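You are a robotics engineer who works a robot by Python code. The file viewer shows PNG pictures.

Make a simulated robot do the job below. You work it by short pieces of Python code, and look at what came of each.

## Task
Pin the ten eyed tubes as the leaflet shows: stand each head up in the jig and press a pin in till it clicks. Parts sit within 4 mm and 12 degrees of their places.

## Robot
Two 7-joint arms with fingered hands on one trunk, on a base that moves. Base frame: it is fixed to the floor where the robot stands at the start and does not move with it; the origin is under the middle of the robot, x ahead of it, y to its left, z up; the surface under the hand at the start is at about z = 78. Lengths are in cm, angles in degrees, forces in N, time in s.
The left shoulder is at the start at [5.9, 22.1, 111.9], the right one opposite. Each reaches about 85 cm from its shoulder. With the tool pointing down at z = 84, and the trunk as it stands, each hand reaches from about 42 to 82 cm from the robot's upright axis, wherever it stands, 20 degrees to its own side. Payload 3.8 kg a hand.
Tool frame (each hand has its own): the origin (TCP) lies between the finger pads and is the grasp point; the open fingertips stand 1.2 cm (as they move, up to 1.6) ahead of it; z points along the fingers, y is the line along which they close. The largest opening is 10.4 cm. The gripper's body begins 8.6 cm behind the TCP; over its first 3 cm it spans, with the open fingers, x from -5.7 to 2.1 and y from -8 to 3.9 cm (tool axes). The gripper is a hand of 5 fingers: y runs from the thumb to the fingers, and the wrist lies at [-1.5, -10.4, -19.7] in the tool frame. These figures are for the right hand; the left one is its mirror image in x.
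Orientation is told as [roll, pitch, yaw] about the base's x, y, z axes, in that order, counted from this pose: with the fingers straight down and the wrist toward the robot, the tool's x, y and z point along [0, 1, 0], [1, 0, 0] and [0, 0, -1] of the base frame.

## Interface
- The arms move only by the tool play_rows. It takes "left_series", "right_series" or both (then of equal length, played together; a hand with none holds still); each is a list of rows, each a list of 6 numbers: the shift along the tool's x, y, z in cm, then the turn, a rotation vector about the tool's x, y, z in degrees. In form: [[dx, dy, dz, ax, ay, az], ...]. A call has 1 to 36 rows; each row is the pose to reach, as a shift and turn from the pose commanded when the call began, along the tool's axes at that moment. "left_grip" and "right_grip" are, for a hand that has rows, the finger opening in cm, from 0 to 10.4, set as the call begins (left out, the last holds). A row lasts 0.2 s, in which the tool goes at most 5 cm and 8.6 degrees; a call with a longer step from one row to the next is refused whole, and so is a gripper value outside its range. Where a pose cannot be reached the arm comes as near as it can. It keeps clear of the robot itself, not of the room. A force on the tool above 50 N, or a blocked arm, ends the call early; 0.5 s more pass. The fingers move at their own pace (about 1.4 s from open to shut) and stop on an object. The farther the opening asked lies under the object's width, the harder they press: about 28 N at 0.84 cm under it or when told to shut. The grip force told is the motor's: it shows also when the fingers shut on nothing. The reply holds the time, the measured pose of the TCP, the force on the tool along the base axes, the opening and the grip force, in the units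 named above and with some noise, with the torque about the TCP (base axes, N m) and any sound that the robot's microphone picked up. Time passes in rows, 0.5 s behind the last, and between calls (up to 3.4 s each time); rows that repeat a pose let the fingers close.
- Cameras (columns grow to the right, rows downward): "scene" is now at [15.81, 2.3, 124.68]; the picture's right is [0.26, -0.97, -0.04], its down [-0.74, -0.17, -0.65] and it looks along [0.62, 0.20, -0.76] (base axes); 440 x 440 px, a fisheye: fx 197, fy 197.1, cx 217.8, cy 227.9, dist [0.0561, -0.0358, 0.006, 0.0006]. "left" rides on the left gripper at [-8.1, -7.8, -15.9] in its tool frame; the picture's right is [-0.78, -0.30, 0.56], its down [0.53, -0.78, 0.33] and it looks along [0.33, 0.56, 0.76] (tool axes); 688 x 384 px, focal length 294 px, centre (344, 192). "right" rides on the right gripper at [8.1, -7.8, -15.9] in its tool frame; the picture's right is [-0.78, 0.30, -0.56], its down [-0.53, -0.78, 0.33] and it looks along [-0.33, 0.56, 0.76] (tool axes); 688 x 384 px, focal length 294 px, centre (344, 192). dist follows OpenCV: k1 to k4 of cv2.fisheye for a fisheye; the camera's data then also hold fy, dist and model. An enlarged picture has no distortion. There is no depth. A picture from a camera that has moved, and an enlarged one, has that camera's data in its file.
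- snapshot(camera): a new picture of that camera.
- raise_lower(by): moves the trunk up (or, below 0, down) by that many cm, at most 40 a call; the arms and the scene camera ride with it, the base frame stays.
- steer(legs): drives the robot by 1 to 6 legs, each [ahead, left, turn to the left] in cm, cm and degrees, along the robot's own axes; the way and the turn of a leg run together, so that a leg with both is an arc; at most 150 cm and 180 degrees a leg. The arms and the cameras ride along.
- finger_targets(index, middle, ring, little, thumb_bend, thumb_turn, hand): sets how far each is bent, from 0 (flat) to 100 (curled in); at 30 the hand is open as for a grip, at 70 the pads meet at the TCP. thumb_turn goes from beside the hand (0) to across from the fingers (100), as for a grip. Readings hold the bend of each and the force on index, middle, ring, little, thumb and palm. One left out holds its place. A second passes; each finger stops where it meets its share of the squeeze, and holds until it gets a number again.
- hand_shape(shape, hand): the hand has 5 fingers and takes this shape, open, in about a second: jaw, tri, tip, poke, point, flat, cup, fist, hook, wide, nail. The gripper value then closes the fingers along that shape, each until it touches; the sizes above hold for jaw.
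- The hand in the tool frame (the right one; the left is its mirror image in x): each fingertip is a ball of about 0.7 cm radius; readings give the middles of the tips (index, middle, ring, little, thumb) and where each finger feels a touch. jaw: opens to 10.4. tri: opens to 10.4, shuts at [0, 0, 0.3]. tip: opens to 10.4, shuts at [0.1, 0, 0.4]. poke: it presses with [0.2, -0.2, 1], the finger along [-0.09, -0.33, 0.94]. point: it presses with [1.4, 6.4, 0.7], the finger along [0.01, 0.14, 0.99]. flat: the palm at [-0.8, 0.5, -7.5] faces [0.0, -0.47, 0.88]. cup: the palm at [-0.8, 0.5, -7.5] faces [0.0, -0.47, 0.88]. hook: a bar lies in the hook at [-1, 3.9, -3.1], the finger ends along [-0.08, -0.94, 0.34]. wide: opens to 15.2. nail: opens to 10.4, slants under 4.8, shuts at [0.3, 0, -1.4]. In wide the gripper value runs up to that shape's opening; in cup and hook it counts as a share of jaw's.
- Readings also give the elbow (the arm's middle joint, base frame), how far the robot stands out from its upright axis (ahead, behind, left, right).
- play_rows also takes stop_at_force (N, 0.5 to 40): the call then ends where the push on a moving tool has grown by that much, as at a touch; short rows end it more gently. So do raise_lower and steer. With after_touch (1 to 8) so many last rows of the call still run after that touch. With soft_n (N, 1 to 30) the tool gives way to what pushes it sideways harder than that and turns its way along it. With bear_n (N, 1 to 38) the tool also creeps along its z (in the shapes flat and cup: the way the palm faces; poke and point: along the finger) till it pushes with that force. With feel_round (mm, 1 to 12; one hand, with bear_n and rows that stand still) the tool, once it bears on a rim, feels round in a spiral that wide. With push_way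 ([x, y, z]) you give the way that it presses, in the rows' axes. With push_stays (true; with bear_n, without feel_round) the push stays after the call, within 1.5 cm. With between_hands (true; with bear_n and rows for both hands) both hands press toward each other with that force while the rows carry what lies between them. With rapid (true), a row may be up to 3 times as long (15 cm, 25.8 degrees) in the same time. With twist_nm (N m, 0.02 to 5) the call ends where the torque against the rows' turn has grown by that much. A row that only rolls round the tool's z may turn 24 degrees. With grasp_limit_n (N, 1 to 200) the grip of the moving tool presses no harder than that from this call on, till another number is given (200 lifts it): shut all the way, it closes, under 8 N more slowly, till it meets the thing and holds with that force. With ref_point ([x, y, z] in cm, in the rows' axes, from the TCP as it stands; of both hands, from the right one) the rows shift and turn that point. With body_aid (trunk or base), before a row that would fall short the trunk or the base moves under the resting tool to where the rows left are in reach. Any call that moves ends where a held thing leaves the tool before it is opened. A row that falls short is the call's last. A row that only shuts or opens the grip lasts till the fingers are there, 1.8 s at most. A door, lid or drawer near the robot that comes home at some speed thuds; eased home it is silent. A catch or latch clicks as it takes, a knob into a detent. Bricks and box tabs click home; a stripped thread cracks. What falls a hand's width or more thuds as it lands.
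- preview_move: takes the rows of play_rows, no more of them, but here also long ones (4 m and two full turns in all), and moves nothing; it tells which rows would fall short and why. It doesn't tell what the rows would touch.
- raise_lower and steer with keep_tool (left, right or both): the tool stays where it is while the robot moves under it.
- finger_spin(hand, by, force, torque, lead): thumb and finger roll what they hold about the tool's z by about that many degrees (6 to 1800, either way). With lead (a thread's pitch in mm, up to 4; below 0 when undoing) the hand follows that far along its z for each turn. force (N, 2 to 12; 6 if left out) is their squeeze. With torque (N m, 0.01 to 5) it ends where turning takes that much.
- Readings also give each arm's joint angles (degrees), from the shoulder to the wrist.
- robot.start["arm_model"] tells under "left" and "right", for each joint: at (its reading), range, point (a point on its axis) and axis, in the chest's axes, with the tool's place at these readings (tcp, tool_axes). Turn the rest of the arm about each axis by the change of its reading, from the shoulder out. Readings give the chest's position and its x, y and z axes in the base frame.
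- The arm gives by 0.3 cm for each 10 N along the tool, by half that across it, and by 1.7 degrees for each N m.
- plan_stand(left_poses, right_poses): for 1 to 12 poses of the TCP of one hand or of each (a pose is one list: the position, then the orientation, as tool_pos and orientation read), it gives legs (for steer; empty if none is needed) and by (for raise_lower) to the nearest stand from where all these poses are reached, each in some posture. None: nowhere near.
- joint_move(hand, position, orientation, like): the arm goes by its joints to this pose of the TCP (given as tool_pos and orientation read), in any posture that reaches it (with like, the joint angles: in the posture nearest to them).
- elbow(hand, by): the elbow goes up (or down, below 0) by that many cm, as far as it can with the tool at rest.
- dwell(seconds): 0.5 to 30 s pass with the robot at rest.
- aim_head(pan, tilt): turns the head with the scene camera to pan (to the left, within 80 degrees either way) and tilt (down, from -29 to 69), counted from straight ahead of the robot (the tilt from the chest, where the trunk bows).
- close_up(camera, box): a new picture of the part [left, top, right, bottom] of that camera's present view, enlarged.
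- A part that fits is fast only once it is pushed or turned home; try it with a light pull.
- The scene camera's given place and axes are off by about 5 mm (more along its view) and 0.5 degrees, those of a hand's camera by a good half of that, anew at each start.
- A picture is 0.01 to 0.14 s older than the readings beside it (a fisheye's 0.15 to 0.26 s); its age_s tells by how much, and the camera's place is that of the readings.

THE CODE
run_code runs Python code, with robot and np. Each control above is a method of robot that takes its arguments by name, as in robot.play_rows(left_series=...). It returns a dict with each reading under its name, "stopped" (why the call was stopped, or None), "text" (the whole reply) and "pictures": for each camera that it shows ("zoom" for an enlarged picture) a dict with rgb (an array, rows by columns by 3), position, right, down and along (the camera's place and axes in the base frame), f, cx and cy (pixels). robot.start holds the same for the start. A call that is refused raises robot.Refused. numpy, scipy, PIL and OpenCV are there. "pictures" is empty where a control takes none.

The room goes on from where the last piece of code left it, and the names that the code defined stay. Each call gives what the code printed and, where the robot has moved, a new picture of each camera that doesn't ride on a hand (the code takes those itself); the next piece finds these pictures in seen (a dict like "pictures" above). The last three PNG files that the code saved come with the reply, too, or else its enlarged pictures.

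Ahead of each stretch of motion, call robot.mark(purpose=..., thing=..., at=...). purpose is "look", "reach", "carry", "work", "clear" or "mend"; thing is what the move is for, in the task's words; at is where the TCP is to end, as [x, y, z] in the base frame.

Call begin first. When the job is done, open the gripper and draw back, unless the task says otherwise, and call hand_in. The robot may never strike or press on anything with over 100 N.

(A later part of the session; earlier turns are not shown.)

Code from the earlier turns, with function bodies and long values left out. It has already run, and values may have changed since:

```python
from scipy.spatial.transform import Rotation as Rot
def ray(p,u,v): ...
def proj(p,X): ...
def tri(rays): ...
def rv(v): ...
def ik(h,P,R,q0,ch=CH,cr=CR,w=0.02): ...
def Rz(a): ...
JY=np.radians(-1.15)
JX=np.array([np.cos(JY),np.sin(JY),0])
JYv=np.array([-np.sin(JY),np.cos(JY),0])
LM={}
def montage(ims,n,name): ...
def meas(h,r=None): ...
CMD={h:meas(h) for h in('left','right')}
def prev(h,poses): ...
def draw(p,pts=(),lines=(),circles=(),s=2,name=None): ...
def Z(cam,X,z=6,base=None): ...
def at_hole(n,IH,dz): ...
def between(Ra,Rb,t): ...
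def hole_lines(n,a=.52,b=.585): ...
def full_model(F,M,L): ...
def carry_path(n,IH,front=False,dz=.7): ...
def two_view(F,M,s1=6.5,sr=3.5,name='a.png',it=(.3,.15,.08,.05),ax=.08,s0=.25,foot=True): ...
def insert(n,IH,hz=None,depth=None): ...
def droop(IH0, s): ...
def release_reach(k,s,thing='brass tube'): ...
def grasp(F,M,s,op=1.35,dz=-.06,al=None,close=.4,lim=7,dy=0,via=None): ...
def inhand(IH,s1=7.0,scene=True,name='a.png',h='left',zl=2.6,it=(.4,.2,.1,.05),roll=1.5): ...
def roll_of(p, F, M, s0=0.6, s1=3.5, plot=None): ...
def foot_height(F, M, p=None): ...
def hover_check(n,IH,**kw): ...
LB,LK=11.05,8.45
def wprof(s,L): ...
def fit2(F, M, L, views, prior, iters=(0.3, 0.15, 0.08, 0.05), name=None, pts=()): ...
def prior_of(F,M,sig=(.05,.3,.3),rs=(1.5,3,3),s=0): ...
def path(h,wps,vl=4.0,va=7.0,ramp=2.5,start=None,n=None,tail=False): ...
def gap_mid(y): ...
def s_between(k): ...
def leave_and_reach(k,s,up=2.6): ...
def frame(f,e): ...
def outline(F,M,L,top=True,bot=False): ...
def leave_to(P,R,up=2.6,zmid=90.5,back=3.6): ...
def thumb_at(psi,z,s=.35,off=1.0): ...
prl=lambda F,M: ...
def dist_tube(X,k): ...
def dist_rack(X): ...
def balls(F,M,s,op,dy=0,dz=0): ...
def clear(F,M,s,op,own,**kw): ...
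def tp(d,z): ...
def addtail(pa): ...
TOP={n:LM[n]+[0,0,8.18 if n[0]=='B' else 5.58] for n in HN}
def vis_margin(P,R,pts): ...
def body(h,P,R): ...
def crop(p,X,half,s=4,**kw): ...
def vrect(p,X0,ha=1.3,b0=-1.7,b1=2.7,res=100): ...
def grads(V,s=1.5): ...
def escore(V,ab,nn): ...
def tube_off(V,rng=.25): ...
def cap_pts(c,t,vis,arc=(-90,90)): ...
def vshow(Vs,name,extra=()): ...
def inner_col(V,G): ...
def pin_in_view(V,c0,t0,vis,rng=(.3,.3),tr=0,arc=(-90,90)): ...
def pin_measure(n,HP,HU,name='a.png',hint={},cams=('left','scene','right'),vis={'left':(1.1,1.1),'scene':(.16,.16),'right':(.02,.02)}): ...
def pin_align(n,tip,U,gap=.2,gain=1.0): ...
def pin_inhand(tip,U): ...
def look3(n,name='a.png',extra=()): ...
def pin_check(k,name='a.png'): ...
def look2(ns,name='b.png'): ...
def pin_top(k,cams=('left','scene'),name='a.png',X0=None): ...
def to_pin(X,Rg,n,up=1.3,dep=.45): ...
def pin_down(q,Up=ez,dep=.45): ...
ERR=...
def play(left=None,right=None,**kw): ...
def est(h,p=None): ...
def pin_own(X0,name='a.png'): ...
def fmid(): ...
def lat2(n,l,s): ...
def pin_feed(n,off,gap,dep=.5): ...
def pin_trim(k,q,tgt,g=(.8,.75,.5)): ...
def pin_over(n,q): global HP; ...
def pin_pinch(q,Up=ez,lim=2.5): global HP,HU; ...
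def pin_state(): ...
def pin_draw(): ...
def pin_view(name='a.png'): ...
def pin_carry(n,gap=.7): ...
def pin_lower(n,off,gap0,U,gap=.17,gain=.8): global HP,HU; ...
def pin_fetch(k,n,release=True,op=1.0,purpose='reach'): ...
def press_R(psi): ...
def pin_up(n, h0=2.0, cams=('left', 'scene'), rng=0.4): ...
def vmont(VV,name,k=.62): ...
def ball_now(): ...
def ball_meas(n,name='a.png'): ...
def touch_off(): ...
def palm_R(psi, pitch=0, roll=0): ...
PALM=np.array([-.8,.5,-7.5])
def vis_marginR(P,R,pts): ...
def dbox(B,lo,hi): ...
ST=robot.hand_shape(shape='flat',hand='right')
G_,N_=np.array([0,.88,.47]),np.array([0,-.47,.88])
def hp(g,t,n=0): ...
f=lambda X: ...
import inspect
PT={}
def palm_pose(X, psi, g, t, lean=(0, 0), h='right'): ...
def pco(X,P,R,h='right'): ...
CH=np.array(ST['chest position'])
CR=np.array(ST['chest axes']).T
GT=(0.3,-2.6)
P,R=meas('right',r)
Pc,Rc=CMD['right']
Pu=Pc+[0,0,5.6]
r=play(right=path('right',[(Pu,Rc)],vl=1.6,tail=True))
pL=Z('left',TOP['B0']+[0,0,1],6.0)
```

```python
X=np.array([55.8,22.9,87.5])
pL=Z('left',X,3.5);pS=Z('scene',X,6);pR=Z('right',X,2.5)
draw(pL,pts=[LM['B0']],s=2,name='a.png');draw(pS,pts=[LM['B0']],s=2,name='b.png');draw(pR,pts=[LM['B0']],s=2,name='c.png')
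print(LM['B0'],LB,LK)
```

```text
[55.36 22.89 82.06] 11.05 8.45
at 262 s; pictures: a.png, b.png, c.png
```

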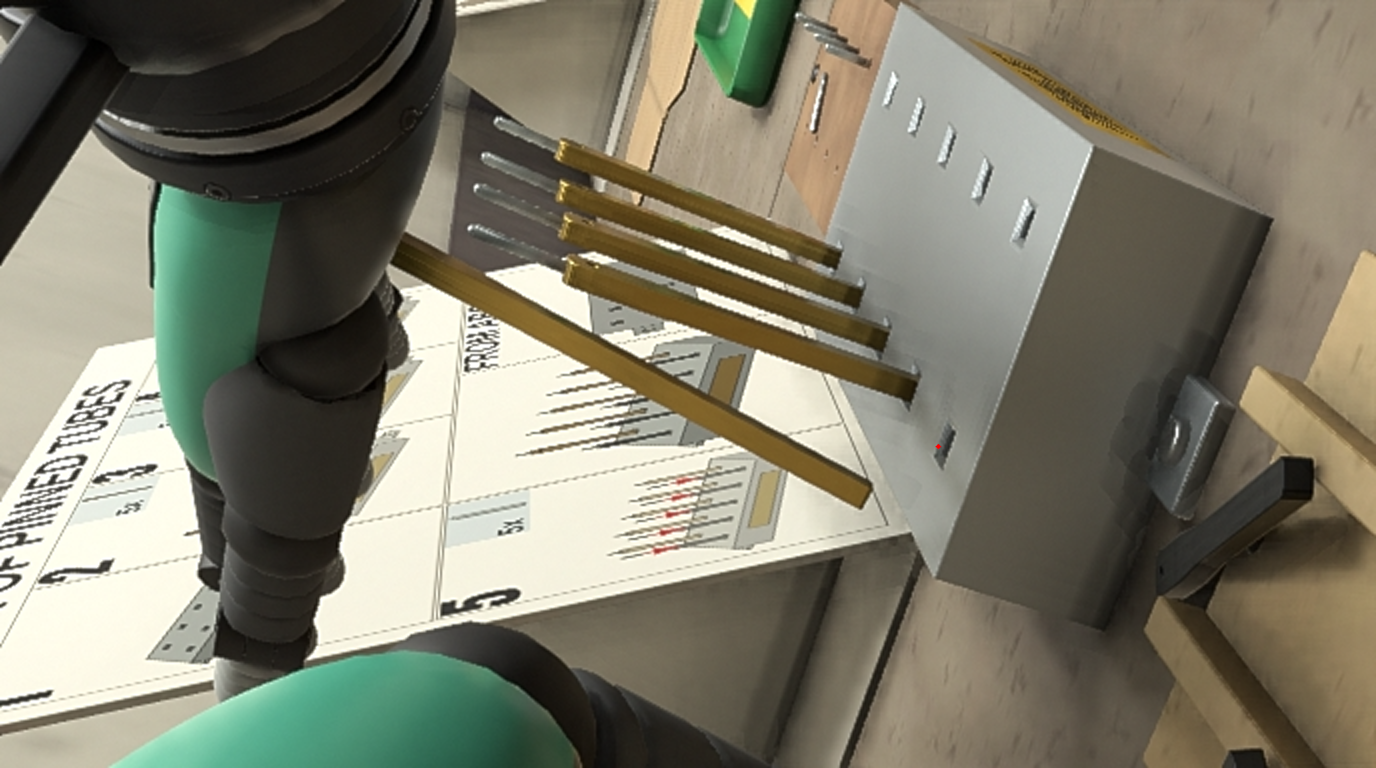

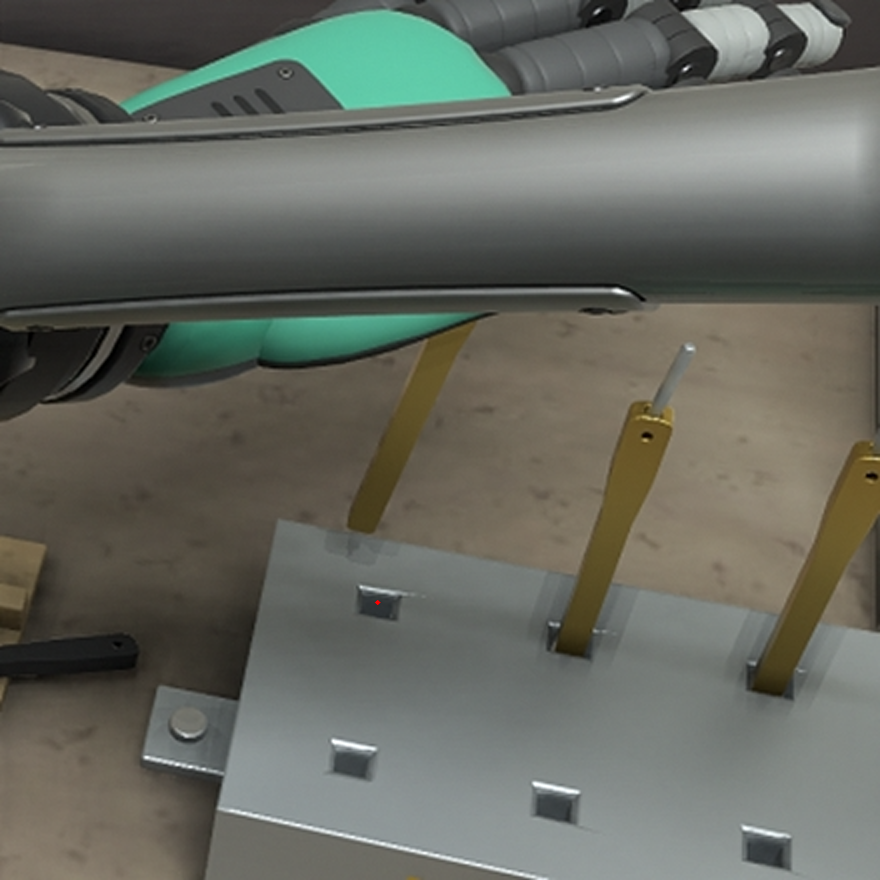

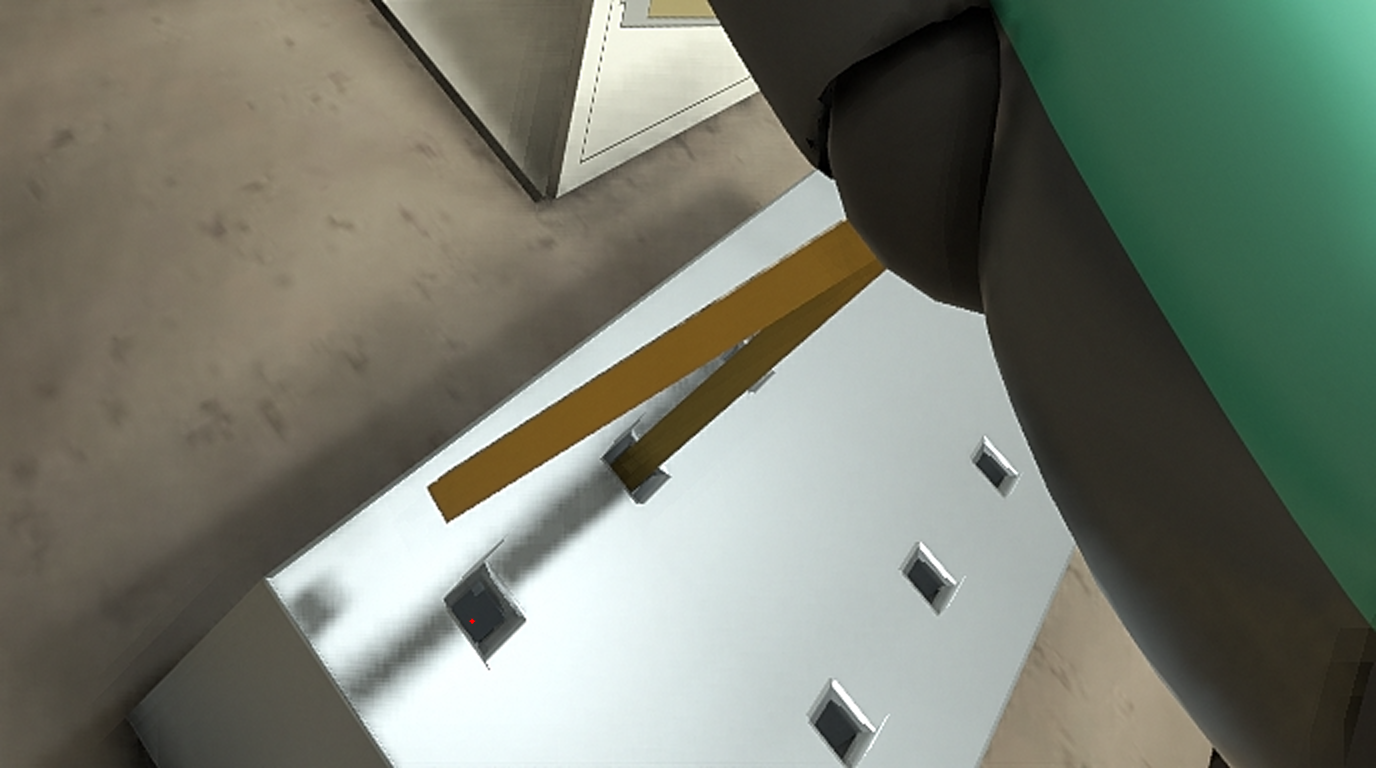

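```python
print(JX,JY,JYv)
def rr(p,uv): 
    o=ray(p,uv) if len(inspect.signature(ray).parameters)==2 else ray(p,*uv)
    return o
ft=[rr(pL,(868/2,496/2)),rr(pS,(361/2,527/2)),rr(pR,(438/2,504/2))]
print(ft)
```

```text
[ 1.   -0.02  0.  ] -0.02007128639793479 [0.02 1.   0.  ]
[(array([46.72, 66.92, 93.68]), array([ 0.22, -0.95, -0.23])), (array([ 20.46,  25.51, 124.98]), array([ 0.66, -0.03, -0.75])), (array([56.15, 38.98, 98.83]), array([ 0.03, -0.71, -0.7 ]))]
at 262 s; pictures: none, as the robot has not moved
```

```python
import copy
def shifted(p,X,uv):
    # turn the picture's centre so that X falls on uv
    q=dict(p);d=np.array(uv)-proj(p,X);q['cx']=p['cx']+d[0];q['cy']=p['cy']+d[1];return q
hl=hole_lines('B0')
zs_=[Z('left',LM['B0']+[.5,0,.8],6),Z('scene',LM['B0']+[.5,0,.8],14),Z('right',LM['B0']+[.5,0,.8],6)]
montage([crop(p,LM['B0']+[.5,0,.8],2.2,lines=hl) for p in zs_],3,'a.png')
print(tri(ft))
```

```text
(array([56.72, 23.52, 83.35]), [0.028, 0.123, 0.146])
at 262 s; pictures: a.png
```

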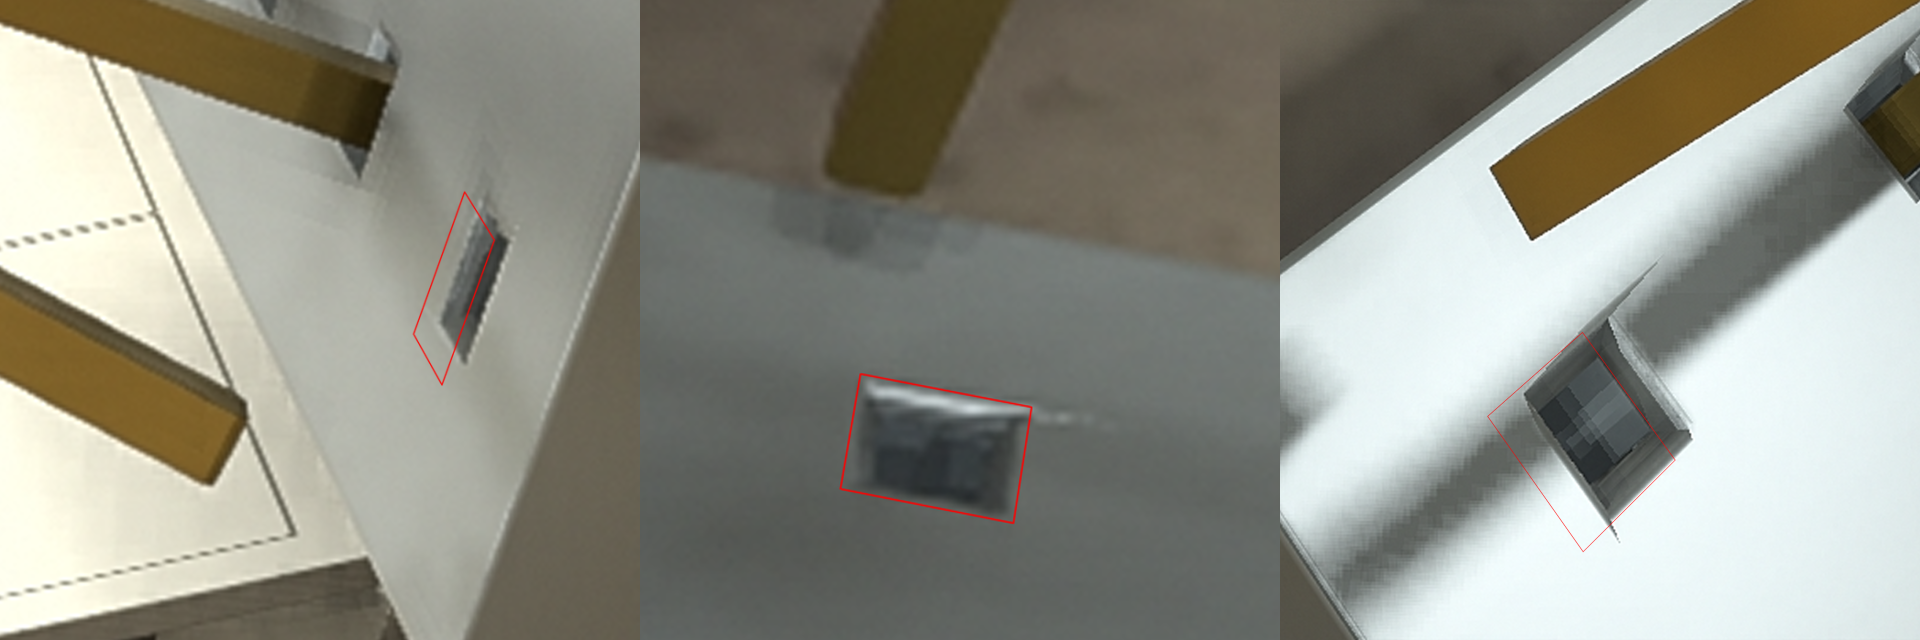

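```python
def moved(p,X,duv):
    q=dict(p);k=((X-p['position'])@p['along'])/p['f']
    q['position']=np.array(p['position'])-k*(duv[0]*np.array(p['right'])+duv[1]*np.array(p['down']));return q
def movedcm(p,d):
    q=dict(p);q['position']=np.array(p['position'])-(d[0]*np.array(p['right'])+d[1]*np.array(p['down']));return q
OFFS={'left':np.array([20,-2])/145,'scene':np.array([3,2])/145,'right':np.array([25,-23])/145}
qL,qS,qR=[movedcm(p,OFFS[p['cam']]) for p in (pL,pS,pR)]
Ff,e=tri([rr(qL,(868/2,496/2)),rr(qS,(361/2,524/2)),rr(qR,(441/2,503/2))]);print(Ff-LM['B0'],e)
P,R=est('right');Tp=hp(.5,-2.6,-1.0)
u=Tp-Ff;print(np.linalg.norm(u));u/=np.linalg.norm(u)
w=JYv-u*(u@JYv);w/=np.linalg.norm(w);M=np.stack([u,w,np.cross(u,w)],1)
views=[(qL,.2,8.5,None),(qS,.2,7,None),(qR,.2,5.5,None)]
Fh,Mh=fit2(Ff,M,LB,views,prior_of(Ff,M,sig=(.08,.3,.3),rs=(8,4,4)),name='a.png')
print('foot-hole',Fh-LM['B0'],'axis',Mh[:,0].round(3),'w',Mh[:,1].round(3),'top in palm',pco(Fh+LB*Mh[:,0],P,R))
IHR=(R.T@(Fh-P),R.T@Mh)
Pt,Rt=at_hole('B0',IHR,.4);print(Pt,np.degrees(Rot.from_matrix(Rt@R.T).as_rotvec()))
q0=np.array(ST['right_joint angles'])
print(ik('right',Pt,Rt,q0,CH,CR));print(ik('right',Pt-[0,0,3],Rt,q0,CH,CR))
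prev('right',[(Pt,Rt),(Pt-[0,0,3],Rt)])
```

```text
[1.37 0.76 1.35] [0.062, 0.065, 0.052]
11.785032484734604
fit dx [ 0.01 -0.04 -0.05 -0.33 -1.45 -2.29] sd [0.08 0.01 0.   0.38 0.06 0.17] inl 0.98 n 284
foot-hole [1.42 0.72 1.36] axis [-0.15 -0.1   0.98] w [0.01 0.99 0.11] top in palm [ 0.74 -3.06 -0.25]
[59.25 23.3  86.06] [-6.06  8.73 -0.01]
(array([ 108.52,  -11.29, -123.4 ,   75.38, -115.22,  106.12,  -47.97]), np.float64(0.0025423541660035383), np.float64(8.877015381405371), array([ 38.78,   9.41, 115.01]))
(array([ 103.1 ,  -11.64, -123.47,   72.44, -119.47,  106.07,  -47.6 ]), np.float64(0.0025742485761364206), np.float64(8.934429690553415), array([ 38.87,   9.57, 112.34]))
2 every row is in reach
right fingertips at the last pose, as now bent (base frame): [[65.3, 18.6, 88.9], [64.3, 16.3, 89.0], [62.0, 15.6, 89.2], [58.7, 16.1, 89.4], [64.6, 24.0, 88.8]]
at 262 s; pictures: scene, a.png
```

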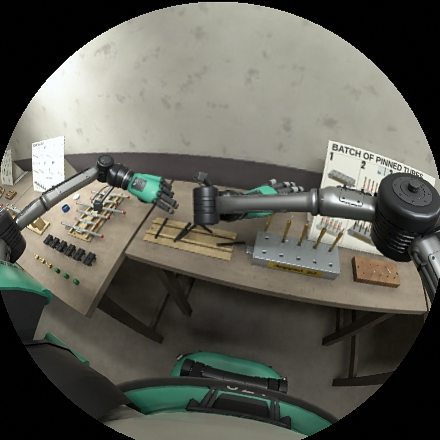

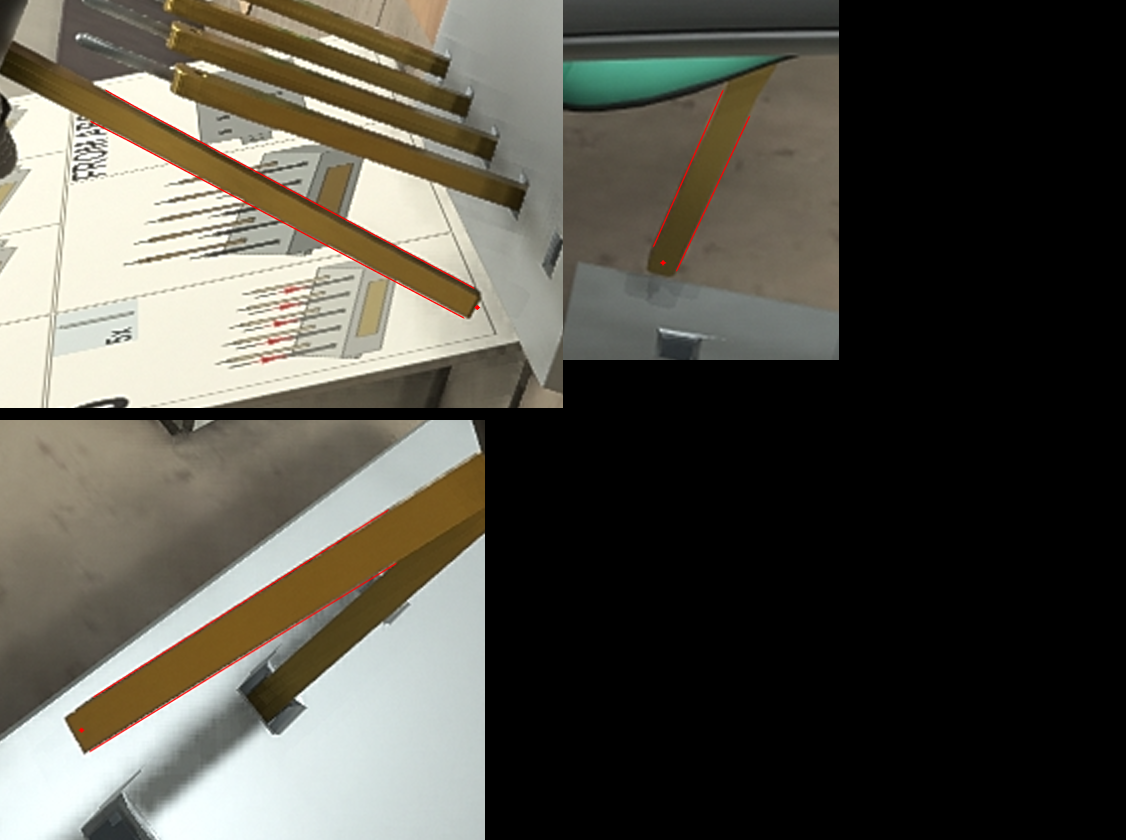

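```python
Pt,Rt=at_hole('B0',IHR,.55)
pa=path('right',[(Pt,Rt)],vl=1.0,va=3.5,start=(P,R),tail=True)
print([np.round((p+r_@IHR[0]-LM['B0']),2) for p,r_ in pa])
robot.mark(purpose='mend',thing='first brass tube, stuck to the palm',at=[float(v) for v in Pt])
ERR['right']=[]
r=play(right=pa)
print(r['right_finger forces'],r['right_joint angles'],r['right_elbow'])
P,R=est('right');Ff,M=P+R@IHR[0],R@IHR[1]
X=np.array([55.4,22.9,86.5])
pL=Z('left',X,3.5);pS=Z('scene',X,6);pR=Z('right',X,2.5)
zs_=[Z('left',LM['B0']+[0,0,.5],6),Z('scene',LM['B0']+[0,0,.5],14),Z('right',LM['B0']+[0,0,.5],6)]
montage([crop(p,LM['B0']+[0,0,.5],2.2,lines=hl) for p in zs_],3,'b.png')
qL,qS,qR=[movedcm(p,OFFS[p['cam']]) for p in (pL,pS,pR)]
views=[(qL,.2,8.5,None),(qS,.2,7,None),(qR,.2,5.5,None)]
Fh,Mh=fit2(Ff,M,LB,views,prior_of(Ff,M,sig=(.08,.3,.3),rs=(8,4,4)),name='a.png')
print('foot-hole',Fh-LM['B0'],'axis',Mh[:,0].round(3),'w',Mh[:,1].round(3),'top in palm',pco(Fh+LB*Mh[:,0],P,R))
```

```text
[array([1.34, 0.68, 1.31]), array([1.1 , 0.55, 1.17]), array([0.7 , 0.35, 0.94]), array([0.31, 0.15, 0.72]), array([0.08, 0.04, 0.59]), array([0.02, 0.01, 0.56]), array([0.  , 0.  , 0.55])]
t=264.1 right pos [59.26 23.32 85.53] err [ 0.01  0.02 -0.68] rot [ 0.24 -0.51 -0.16] F [-0.5, 0.7, -0.7] M [0.01, 0.01, -0.02] w 0.0 g 0.0 stopped None
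   > right joints allow a turn about the tool's z of: [40.0, -110.0]
[0.0, 0.0, 0.0, 0.0, 0.1, 5.3] [97.1, -5.6, -110.8, 75.7, -133.5, 115.2, -53.4] [39.61, 6.82, 109.81]
fit dx [ 0.01  0.28 -0.15  0.28 -0.48 -0.36] sd [0.08 0.01 0.   0.36 0.05 0.16] inl 0.95 n 281
foot-hole [ 0.17  0.28 -0.17] axis [-0.02 -0.01  1.  ] w [0.02 1.   0.01] top in palm [ 0.61 -2.87 -0.26]
at 264 s; pictures: scene, b.png, a.png
```

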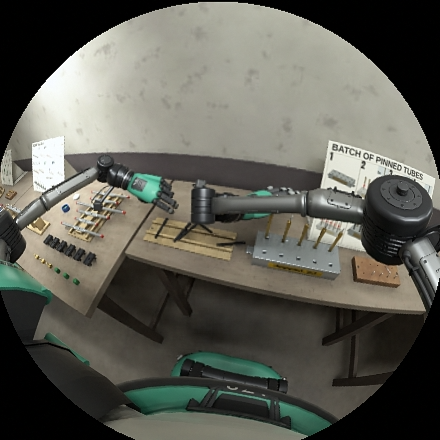

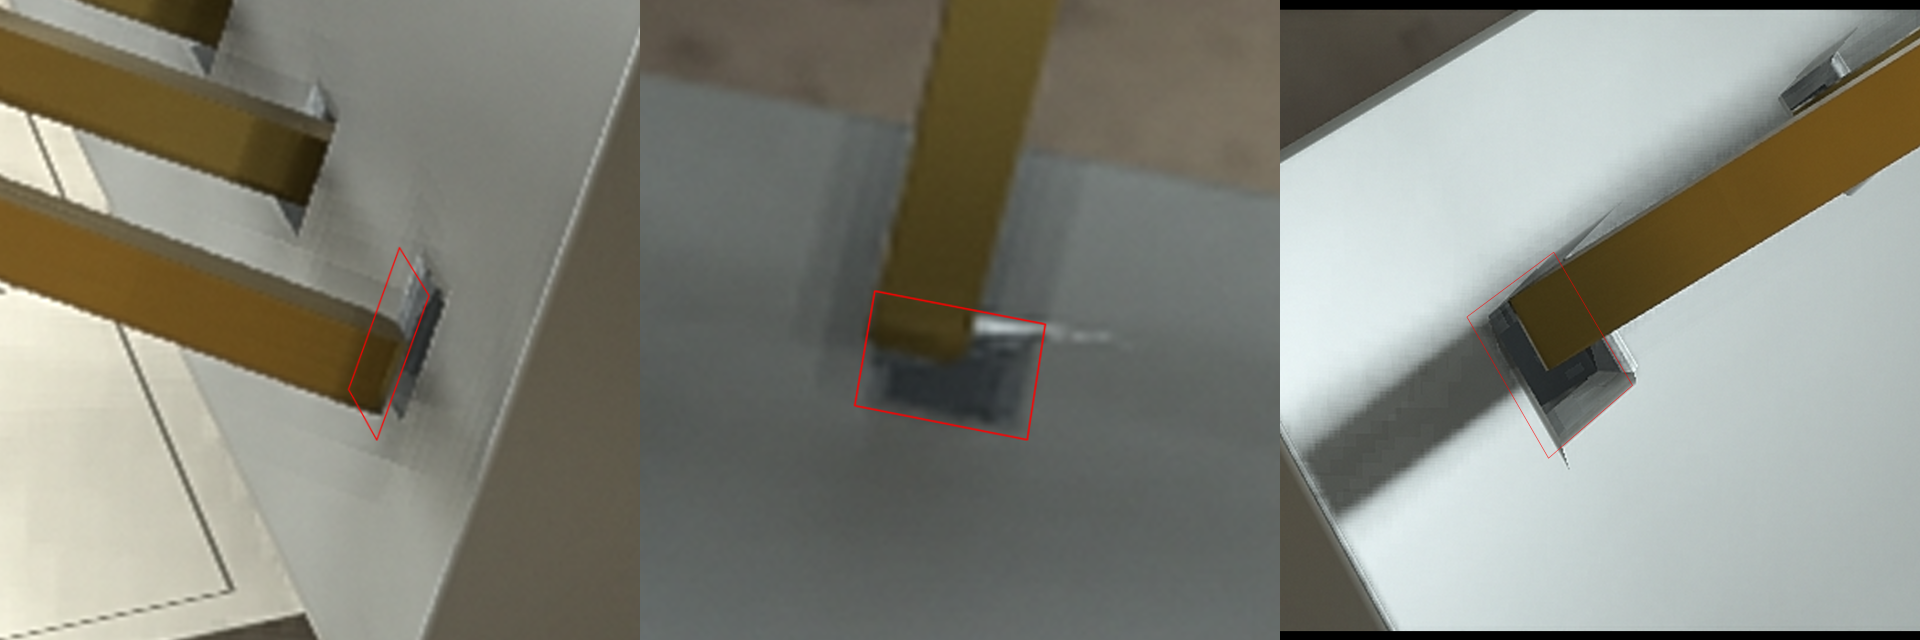

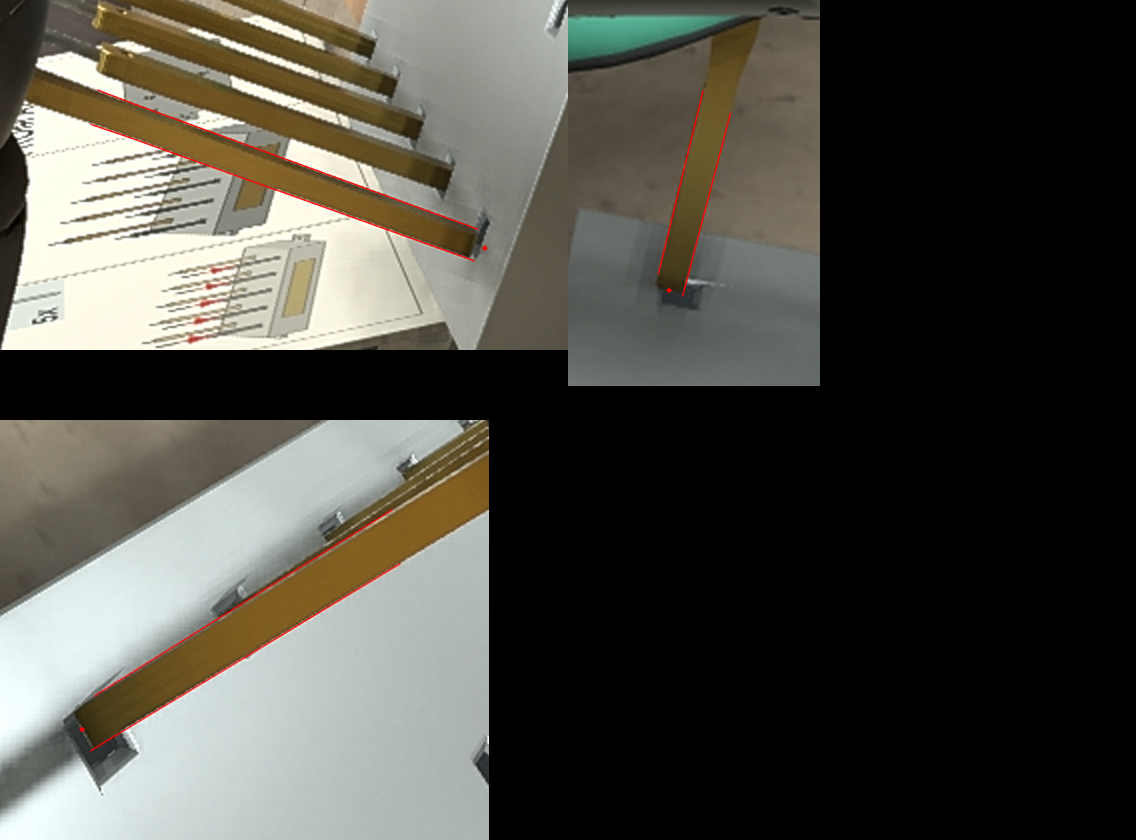

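```python
Pc,Rc=CMD['right']
d=np.array([-.15,-.24,0])
ws=[Pc+d*.6+[0,0,.05],Pc+d,Pc+d-[0,0,.25],Pc+d-[0,0,.7],Pc+d-[0,0,1.2],Pc+d-[0,0,1.7],Pc+d-[0,0,2.2],Pc+d-[0,0,2.6],Pc+d-[0,0,2.8]]
robot.mark(purpose='mend',thing='first brass tube back into its hole',at=[float(v) for v in ws[-1]])
P0_=est('right')[0]
r=play(right=[(w,Rc) for w in ws],stop_at_force=3)
print(r['right_finger forces'],r['right_joint angles'],r['right_elbow'])
P,R=meas('right',r);print('moved',P-P0_)
X=np.array([55.4,22.9,85.5])
pL=Z('left',X,3.5);pS=Z('scene',X,6)
draw(pL,s=2,name='a.png');draw(pS,s=2,name='b.png');print(pco(TOP['B0'],P,R),pco(PT['B1'],P,R))
```

```text
t=266.4 right pos [59.1  23.   82.73] err [-0.   -0.06 -0.68] rot [ 0.24 -0.51 -0.16] F [0.8, 1.2, -0.8] M [-0.02, -0.02, -0.02] w 0.0 g 0.1 stopped None
   > right joints allow a turn about the tool's z of: [40.0, -120.0]
[0.1, 0.0, 0.0, 0.0, 0.0, 5.0] [92.5, -5.4, -110.4, 74.2, -137.9, 114.8, -53.2] [39.15, 6.74, 107.78]
moved [-0.13 -0.28 -2.8 ]
[ 0.63 -2.69 -0.37] [ 4.14 -6.07 -2.36]
at 266 s; pictures: scene, a.png, b.png
```

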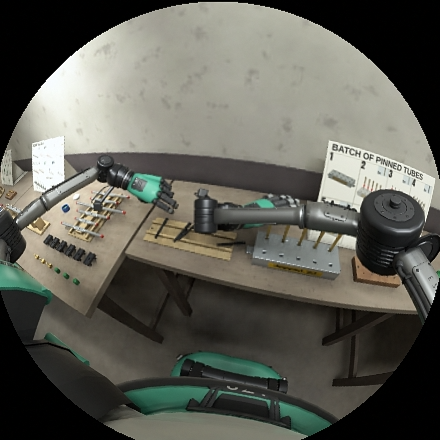

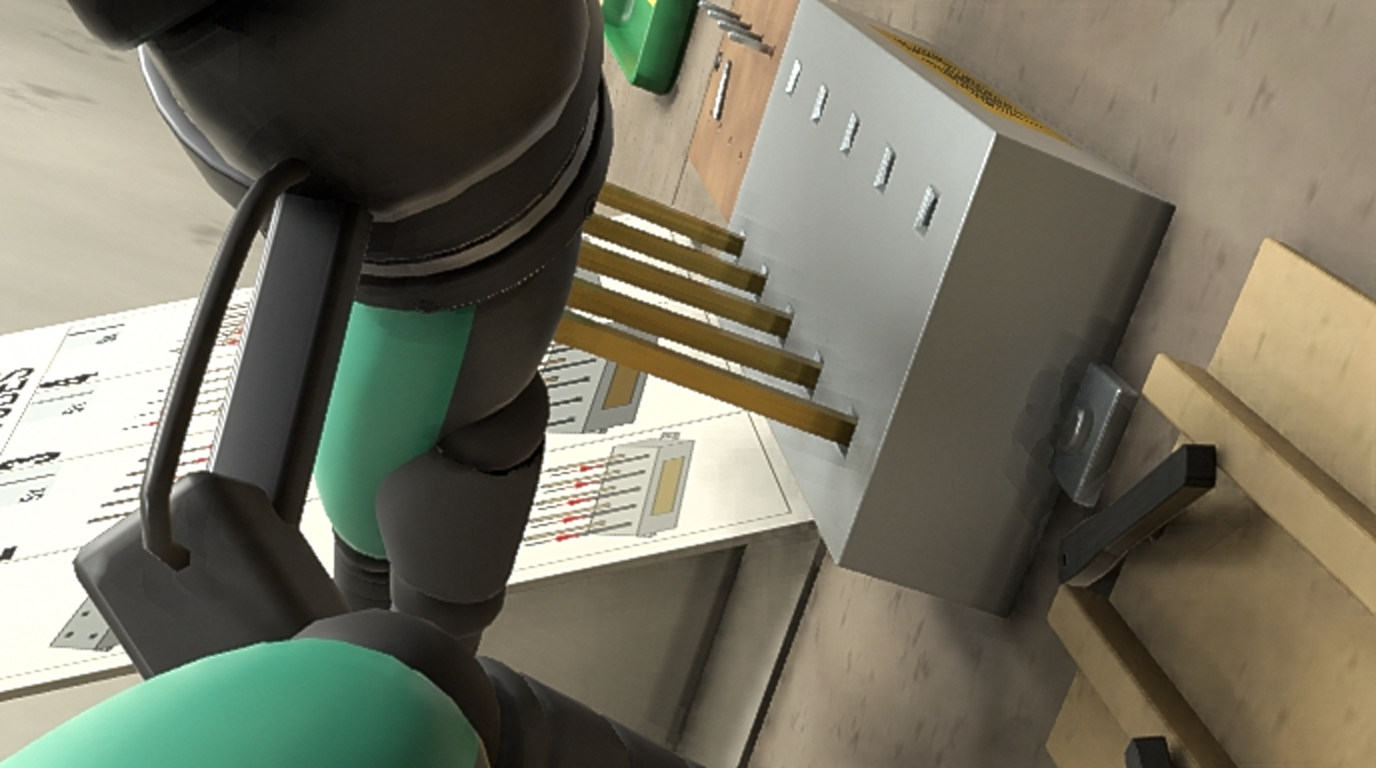

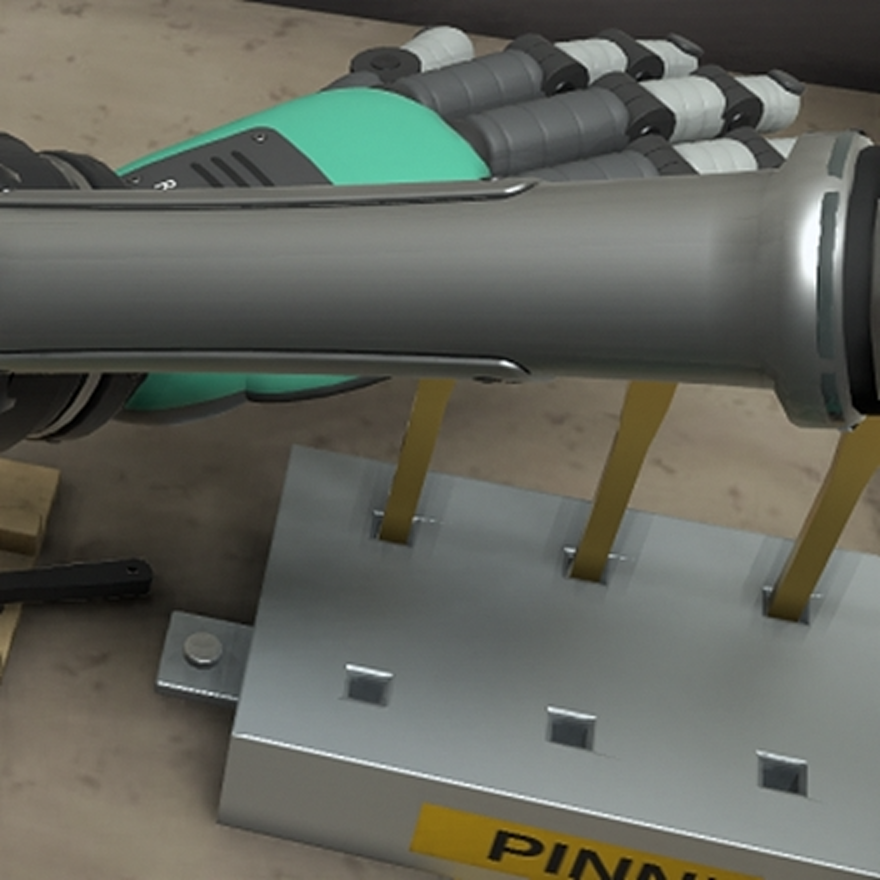

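```python
Pc,Rc=CMD['right']
CMD['right']=(Pc+[0,-.03,-.69],rv([.24,-.51,-.16])@Rc);ERR['right']=[]
Pc,Rc=CMD['right']
gd=Rc@G_;gd[2]=0;gd/=np.linalg.norm(gd)
seq=[(.25,0),(.55,.08),(.85,.28),(1.15,.55),(1.4,.85),(1.6,1.15),(1.7,1.35),(1.75,1.45)]
ws=[Pc+a*gd+[0,0,z] for a,z in seq]
robot.mark(purpose='mend',thing='strip the first brass tube off the palm',at=[float(v) for v in ws[-1]])
r=play(right=[(w,Rc) for w in ws],stop_at_force=7)
print(r['right_finger forces'])
P,R=meas('right',r)
pL=Z('left',X,3.5);pS=Z('scene',X,6)
draw(pL,s=2,name='a.png');draw(pS,s=2,name='b.png');print(pco(TOP['B0'],P,R),pco(PT['B1'],P,R))
```

```text
t=268.4 right pos [60.12 21.72 84.21] err [-0.1   0.03  0.04] rot [-0.  0.  0.] F [0.7, 0.2, 0.1] M [0.03, -0.02, 0.02] w 0.0 g 0.1 stopped None
   > right joints allow a turn about the tool's z of: [50.0, -110.0]
[0.0, 0.0, 0.1, 0.0, 0.1, 0.0]
[-0.98 -2.54  1.13] [ 2.54 -5.92 -0.85]
at 269 s; pictures: scene, a.png, b.png
```

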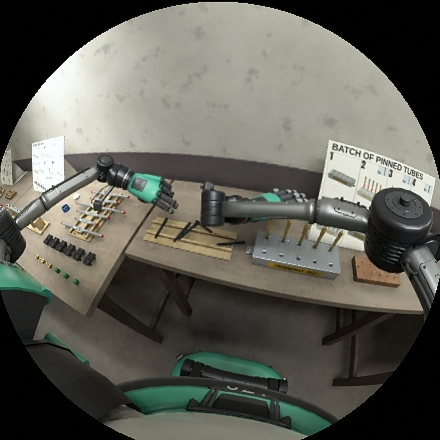

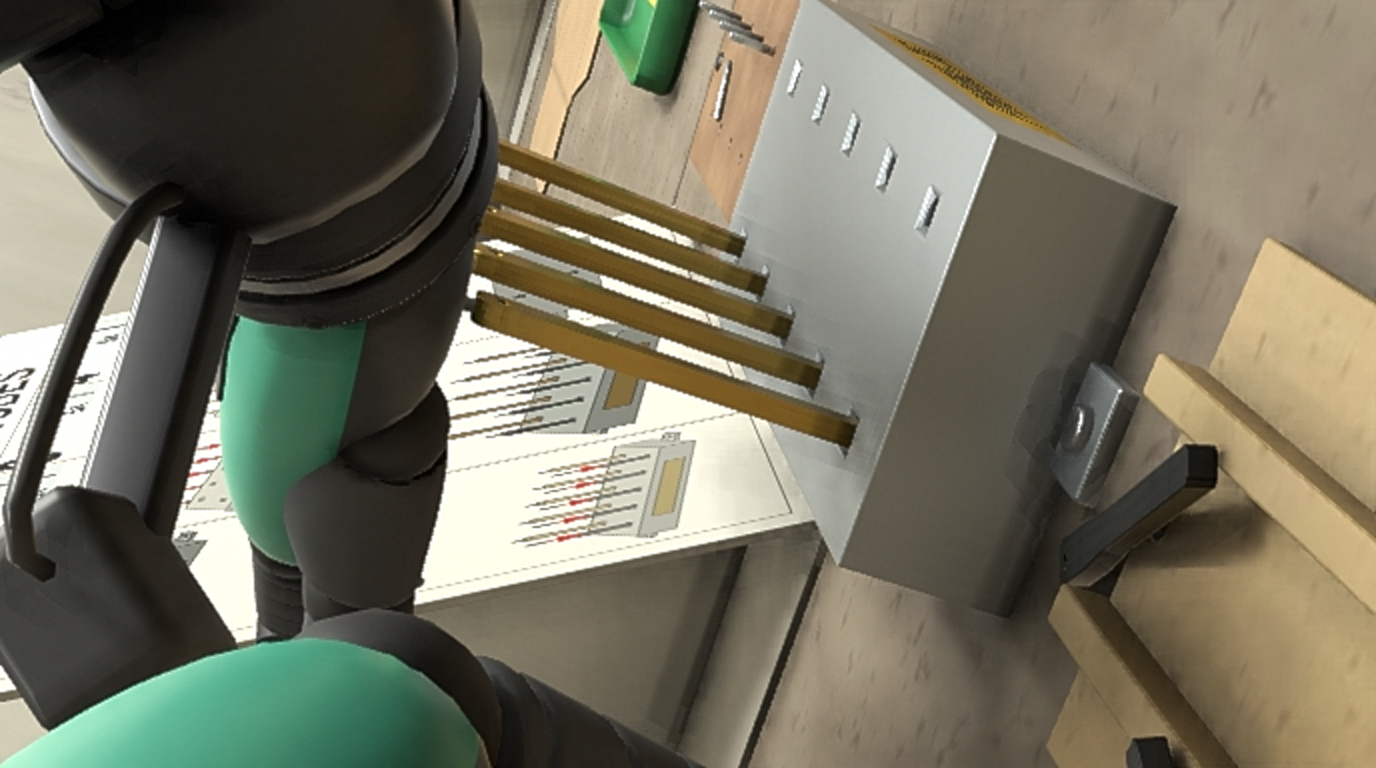

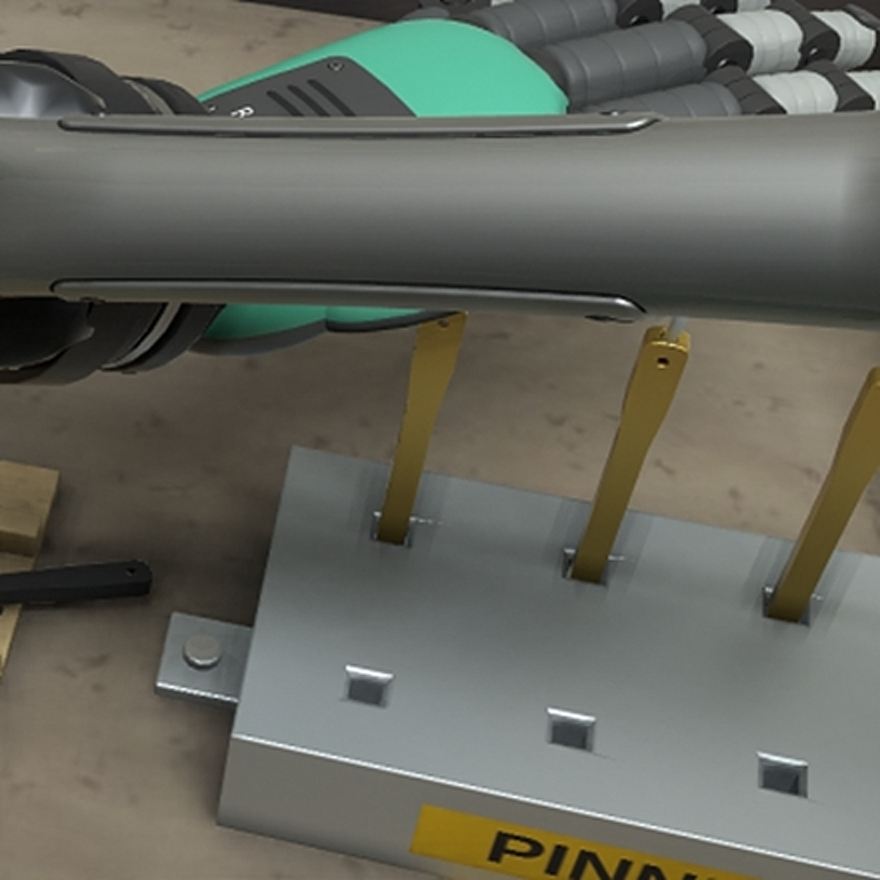

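```python
def chop_pose(X,psi,g,n=-1.3,roll=90,up=0,t=-5.0,h='right'):
    s=1 if h=='right' else -1
    R=Rz(psi)@rv([0,-up,0])@palm_R(0,0,roll*s)
    c=(PALM+g*G_+n*N_+[t,0,0])*[s,1,1]
    return np.array(X)-R@c,R
q0=np.array(ST['right_joint angles'])
for psi in (-20,0,15,26,40):
    q=q0
    for n in ['B4','B1','F4','F0']:
        P,R=chop_pose(TOP[n]+[0,0,.6],psi,0 if n[0]=='B' else 1.5)
        q,e,mar,el=ik('right',P,R,q,CH,CR)
        print(psi,n,P,q.round(0),round(e,2),round(mar,1),el,'wrist',body('right',P,R)[5])
```

```text
-20 B4 [60.65 11.08 96.64] [ 134.   16. -147.  128. -164.   90.   54.] 8.07 0.0 [ 35.7   -5.04 126.31] wrist [39.04  5.67 95.14]
-20 B1 [60.96 24.89 96.64] [ 129.   -4. -147.  116. -164.   90.   62.] 1.18 0.0 [ 37.14   4.67 124.57] wrist [39.35 19.47 95.14]
-20 F4 [54.45 11.7  94.04] [ 129.   10. -147.  136. -164.  104.   60.] 7.82 0.0 [ 37.32  -2.28 124.14] wrist [32.84  6.29 92.54]
-20 F0 [54.86 30.1  94.04] [ 121.   -9. -142.  116. -164.  101.   59.] 0.0 0.0 [ 38.2    7.69 120.3 ] wrist [33.25 24.69 92.54]
0 B4 [58.05 12.63 96.64] [   1.   14.   -4.  126. -138.   28. -115.] 0.0 17.9 [ 9.19 -5.81 83.81] wrist [39.6   0.15 95.14]
0 B1 [58.35 26.43 96.64] [   2.  -10.  -18.  120. -164.   29. -116.] 0.01 0.0 [ 9.77  7.2  83.52] wrist [39.9  13.95 95.14]
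0 F4 [51.76 12.74 94.04] [ -15.   16.   -3.  134. -133.   21. -122.] 0.0 10.2 [ 1.85 -6.68 85.43] wrist [33.31  0.26 92.54]
0 F0 [52.17 31.14 94.04] [ -14.  -17.  -26.  123. -164.   21. -130.] 0.01 0.0 [ 2.23 11.28 86.  ] wrist [33.71 18.66 92.54]
15 B4 [55.84 13.16 96.64] [  12.   57.  -23.  122. -107.    3. -111.] 0.0 21.8 [ 14.14 -22.5   95.38] wrist [41.24 -3.67 95.14]
15 B1 [56.14 26.96 96.64] [  10.   12.  -22.  120. -141.   28. -114.] 0.0 23.1 [13.9  -3.6  83.49] wrist [41.55 10.13 95.14]
15 F4 [49.6  12.87 94.04] [  27.   79.  -55.  130.  -88.  -23. -123.] 0.0 13.9 [ 14.78 -26.87 104.96] wrist [35.   -3.96 92.54]
15 F0 [50.   31.27 94.04] [  87.   41. -116.  125.  -45.  -55. -154.] 0.0 18.2 [ 33.74 -15.72 105.72] wrist [35.41 14.44 92.54]
26 B4 [54.17 13.16 96.64] [  73.   75.  -91.  118. -123.  -21.  -78.] 0.0 26.4 [ 19.94 -26.18 107.5 ] wrist [43.05 -6.14 95.14]
26 B1 [54.47 26.96 96.64] [  23.   34.  -34.  117. -120.   17. -111.] 0.0 26.5 [ 19.07 -13.63  88.39] wrist [43.35  7.66 95.14]
26 F4 [48.03 12.61 94.04] [  -9.   21.    7.  126.  -84.   46. -156.] 0.0 15.7 [ 4.79 -9.5  85.61] wrist [36.91 -6.69 92.54]
26 F0 [48.43 31.01 94.04] [   7.   22.  -31.  124. -131.   22. -119.] 0.0 20.4 [12.18 -8.08 84.47] wrist [37.32 11.71 92.54]
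40 B4 [52.09 12.71 96.64] [  94.   72. -113.  110. -148.  -35.  -50.] 0.0 16.3 [ 21.97 -25.75 110.02] wrist [45.98 -8.71 95.14]
40 B1 [52.39 26.51 96.64] [  84.   54. -102.  112. -118.  -19.  -81.] 0.0 31.8 [ 29.23 -20.77 106.49] wrist [46.28  5.09 95.14]
40 F4 [46.15 11.86 94.04] [  77.   81. -102.  118. -152.  -35.  -55.] 0.0 12.3 [ 17.35 -27.12 108.83] wrist [40.04 -9.56 92.54]
40 F0 [46.56 30.26 94.04] [  57.   52.  -81.  120. -106.   -9. -108.] 0.0 24.4 [ 25.94 -20.07  99.06] wrist [40.44  8.84 92.54]
at 269 s; pictures: none, as the robot has not moved
```

```python
def hand_pts(P,R,h='right'):
    s=1 if h=='right' else -1
    L=[(g,t,n) for g in(-6,-3,0,3) for t in(-5,-2,1,3) for n in(.5,-3)]+[(-3,1.5,1.5),(0,3.5,1.5),(6.5,5.2,.9),(11,2,.9),(12.3,-.4,.9),(11.3,-2.5,.9),(8.8,-5.3,.9),(6,-5,0),(7,-2,.3)]
    L+=[(-8.5,-.8+3.4*np.cos(a),-3.2+3.4*np.sin(a)) for a in np.arange(0,6.28,.8)]+[(-15.3,-.7+5*np.cos(a),-5.6+5*np.sin(a)) for a in np.arange(0,6.28,.8)]
    L=np.array([(PALM+g*G_+n*N_+[t,0,0])*[s,1,1] for g,t,n in L]);return P+L@R.T
def chk(pa,h='right'):
    for P,R in pa:
        H=hand_pts(P,R,h);m=(abs(H[:,0]-55.2)<2.5)&(H[:,1]>2)&(H[:,1]<25.5)
        print(P.round(1),'low over row',H[m,2].min().round(1) if m.any() else None,'max x',H[:,0].max().round(1),H[H[:,0].argmax()].round(0))
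Pc,Rc=CMD['right']
PSI=24
Pq,Rq=chop_pose(PT['B4']+[0,0,1.3],PSI,0)
cen=PALM+np.array([-1,0,0])-1.3*N_
def via(C,R): return (np.array(C)-R@cen,R)
C0=Pc+Rc@cen;C1=Pq+Rq@cen;print(C0,C1)
ws=[via(C0+[-.1,0,2.6],Rc),via([54.6,18.5,98.2],between(Rc,Rq,.25)),via([53.4,11,99.3],between(Rc,Rq,.62)),via(C1+[-.3,.6,.9],between(Rc,Rq,.94)),(Pq,Rq)]
pa=path('right',ws,vl=3.6,va=7.6,tail=True);chk(pa);prev('right',pa)
```

```text
[57.44 23.17 92.5 ] [54.86  4.18 97.32]
[60.2 21.7 84.7] low over row 91.3 max x 66.6 [67. 17. 90.]
[60.2 21.7 86.4] low over row 93.0 max x 66.5 [67. 17. 92.]
[59.7 21.6 88.2] low over row 94.7 max x 66.2 [66. 16. 94.]
[59.2 21.5 89. ] low over row 94.8 max x 65.8 [66. 16. 94.]
[58.6 21.4 89.6] low over row 94.7 max x 65.5 [66. 16. 94.]
[58.1 21.3 90.3] low over row 94.5 max x 65.3 [65. 16. 94.]
[57.7 21.  91.3] low over row 94.4 max x 65.1 [65. 16. 95.]
[57.2 20.7 92.2] low over row 94.3 max x 64.9 [65. 13. 94.]
[56.8 20.2 93.1] low over row 94.2 max x 64.9 [65. 13. 94.]
[56.4 19.7 94. ] low over row 94.0 max x 65.0 [65. 13. 95.]
[56.1 19.1 94.9] low over row 94.4 max x 65.0 [65. 13. 95.]
[55.8 18.4 95.7] low over row 94.3 max x 65.1 [65. 13. 95.]
[55.5 17.5 96.6] low over row 94.3 max x 65.2 [65. 12. 96.]
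[55.2 16.4 97.6] low over row 94.3 max x 65.3 [65. 12. 97.]
[55.  15.2 98.4] low over row 94.3 max x 65.3 [65. 12. 97.]
[54.7 14.1 99. ] low over row 94.2 max x 65.3 [65. 11. 98.]
[54.5 13.4 99.1] low over row 93.7 max x 65.2 [65. 11. 98.]
[54.4 13.  99.1] low over row 93.4 max x 65.2 [65. 11. 98.]
[54.4 12.9 99.1] low over row 93.3 max x 65.2 [65. 11. 98.]
[54.4 12.9 99.1] low over row 93.3 max x 65.2 [65. 11. 98.]
20 every row is in reach
right fingertips at the last pose, as now bent (base frame): [[63.7, 9.7, 100.3], [64.7, 10.2, 98.0], [63.9, 9.8, 95.8], [61.6, 8.7, 93.6], [59.5, 7.7, 103.2]]
at 269 s; pictures: scene
```

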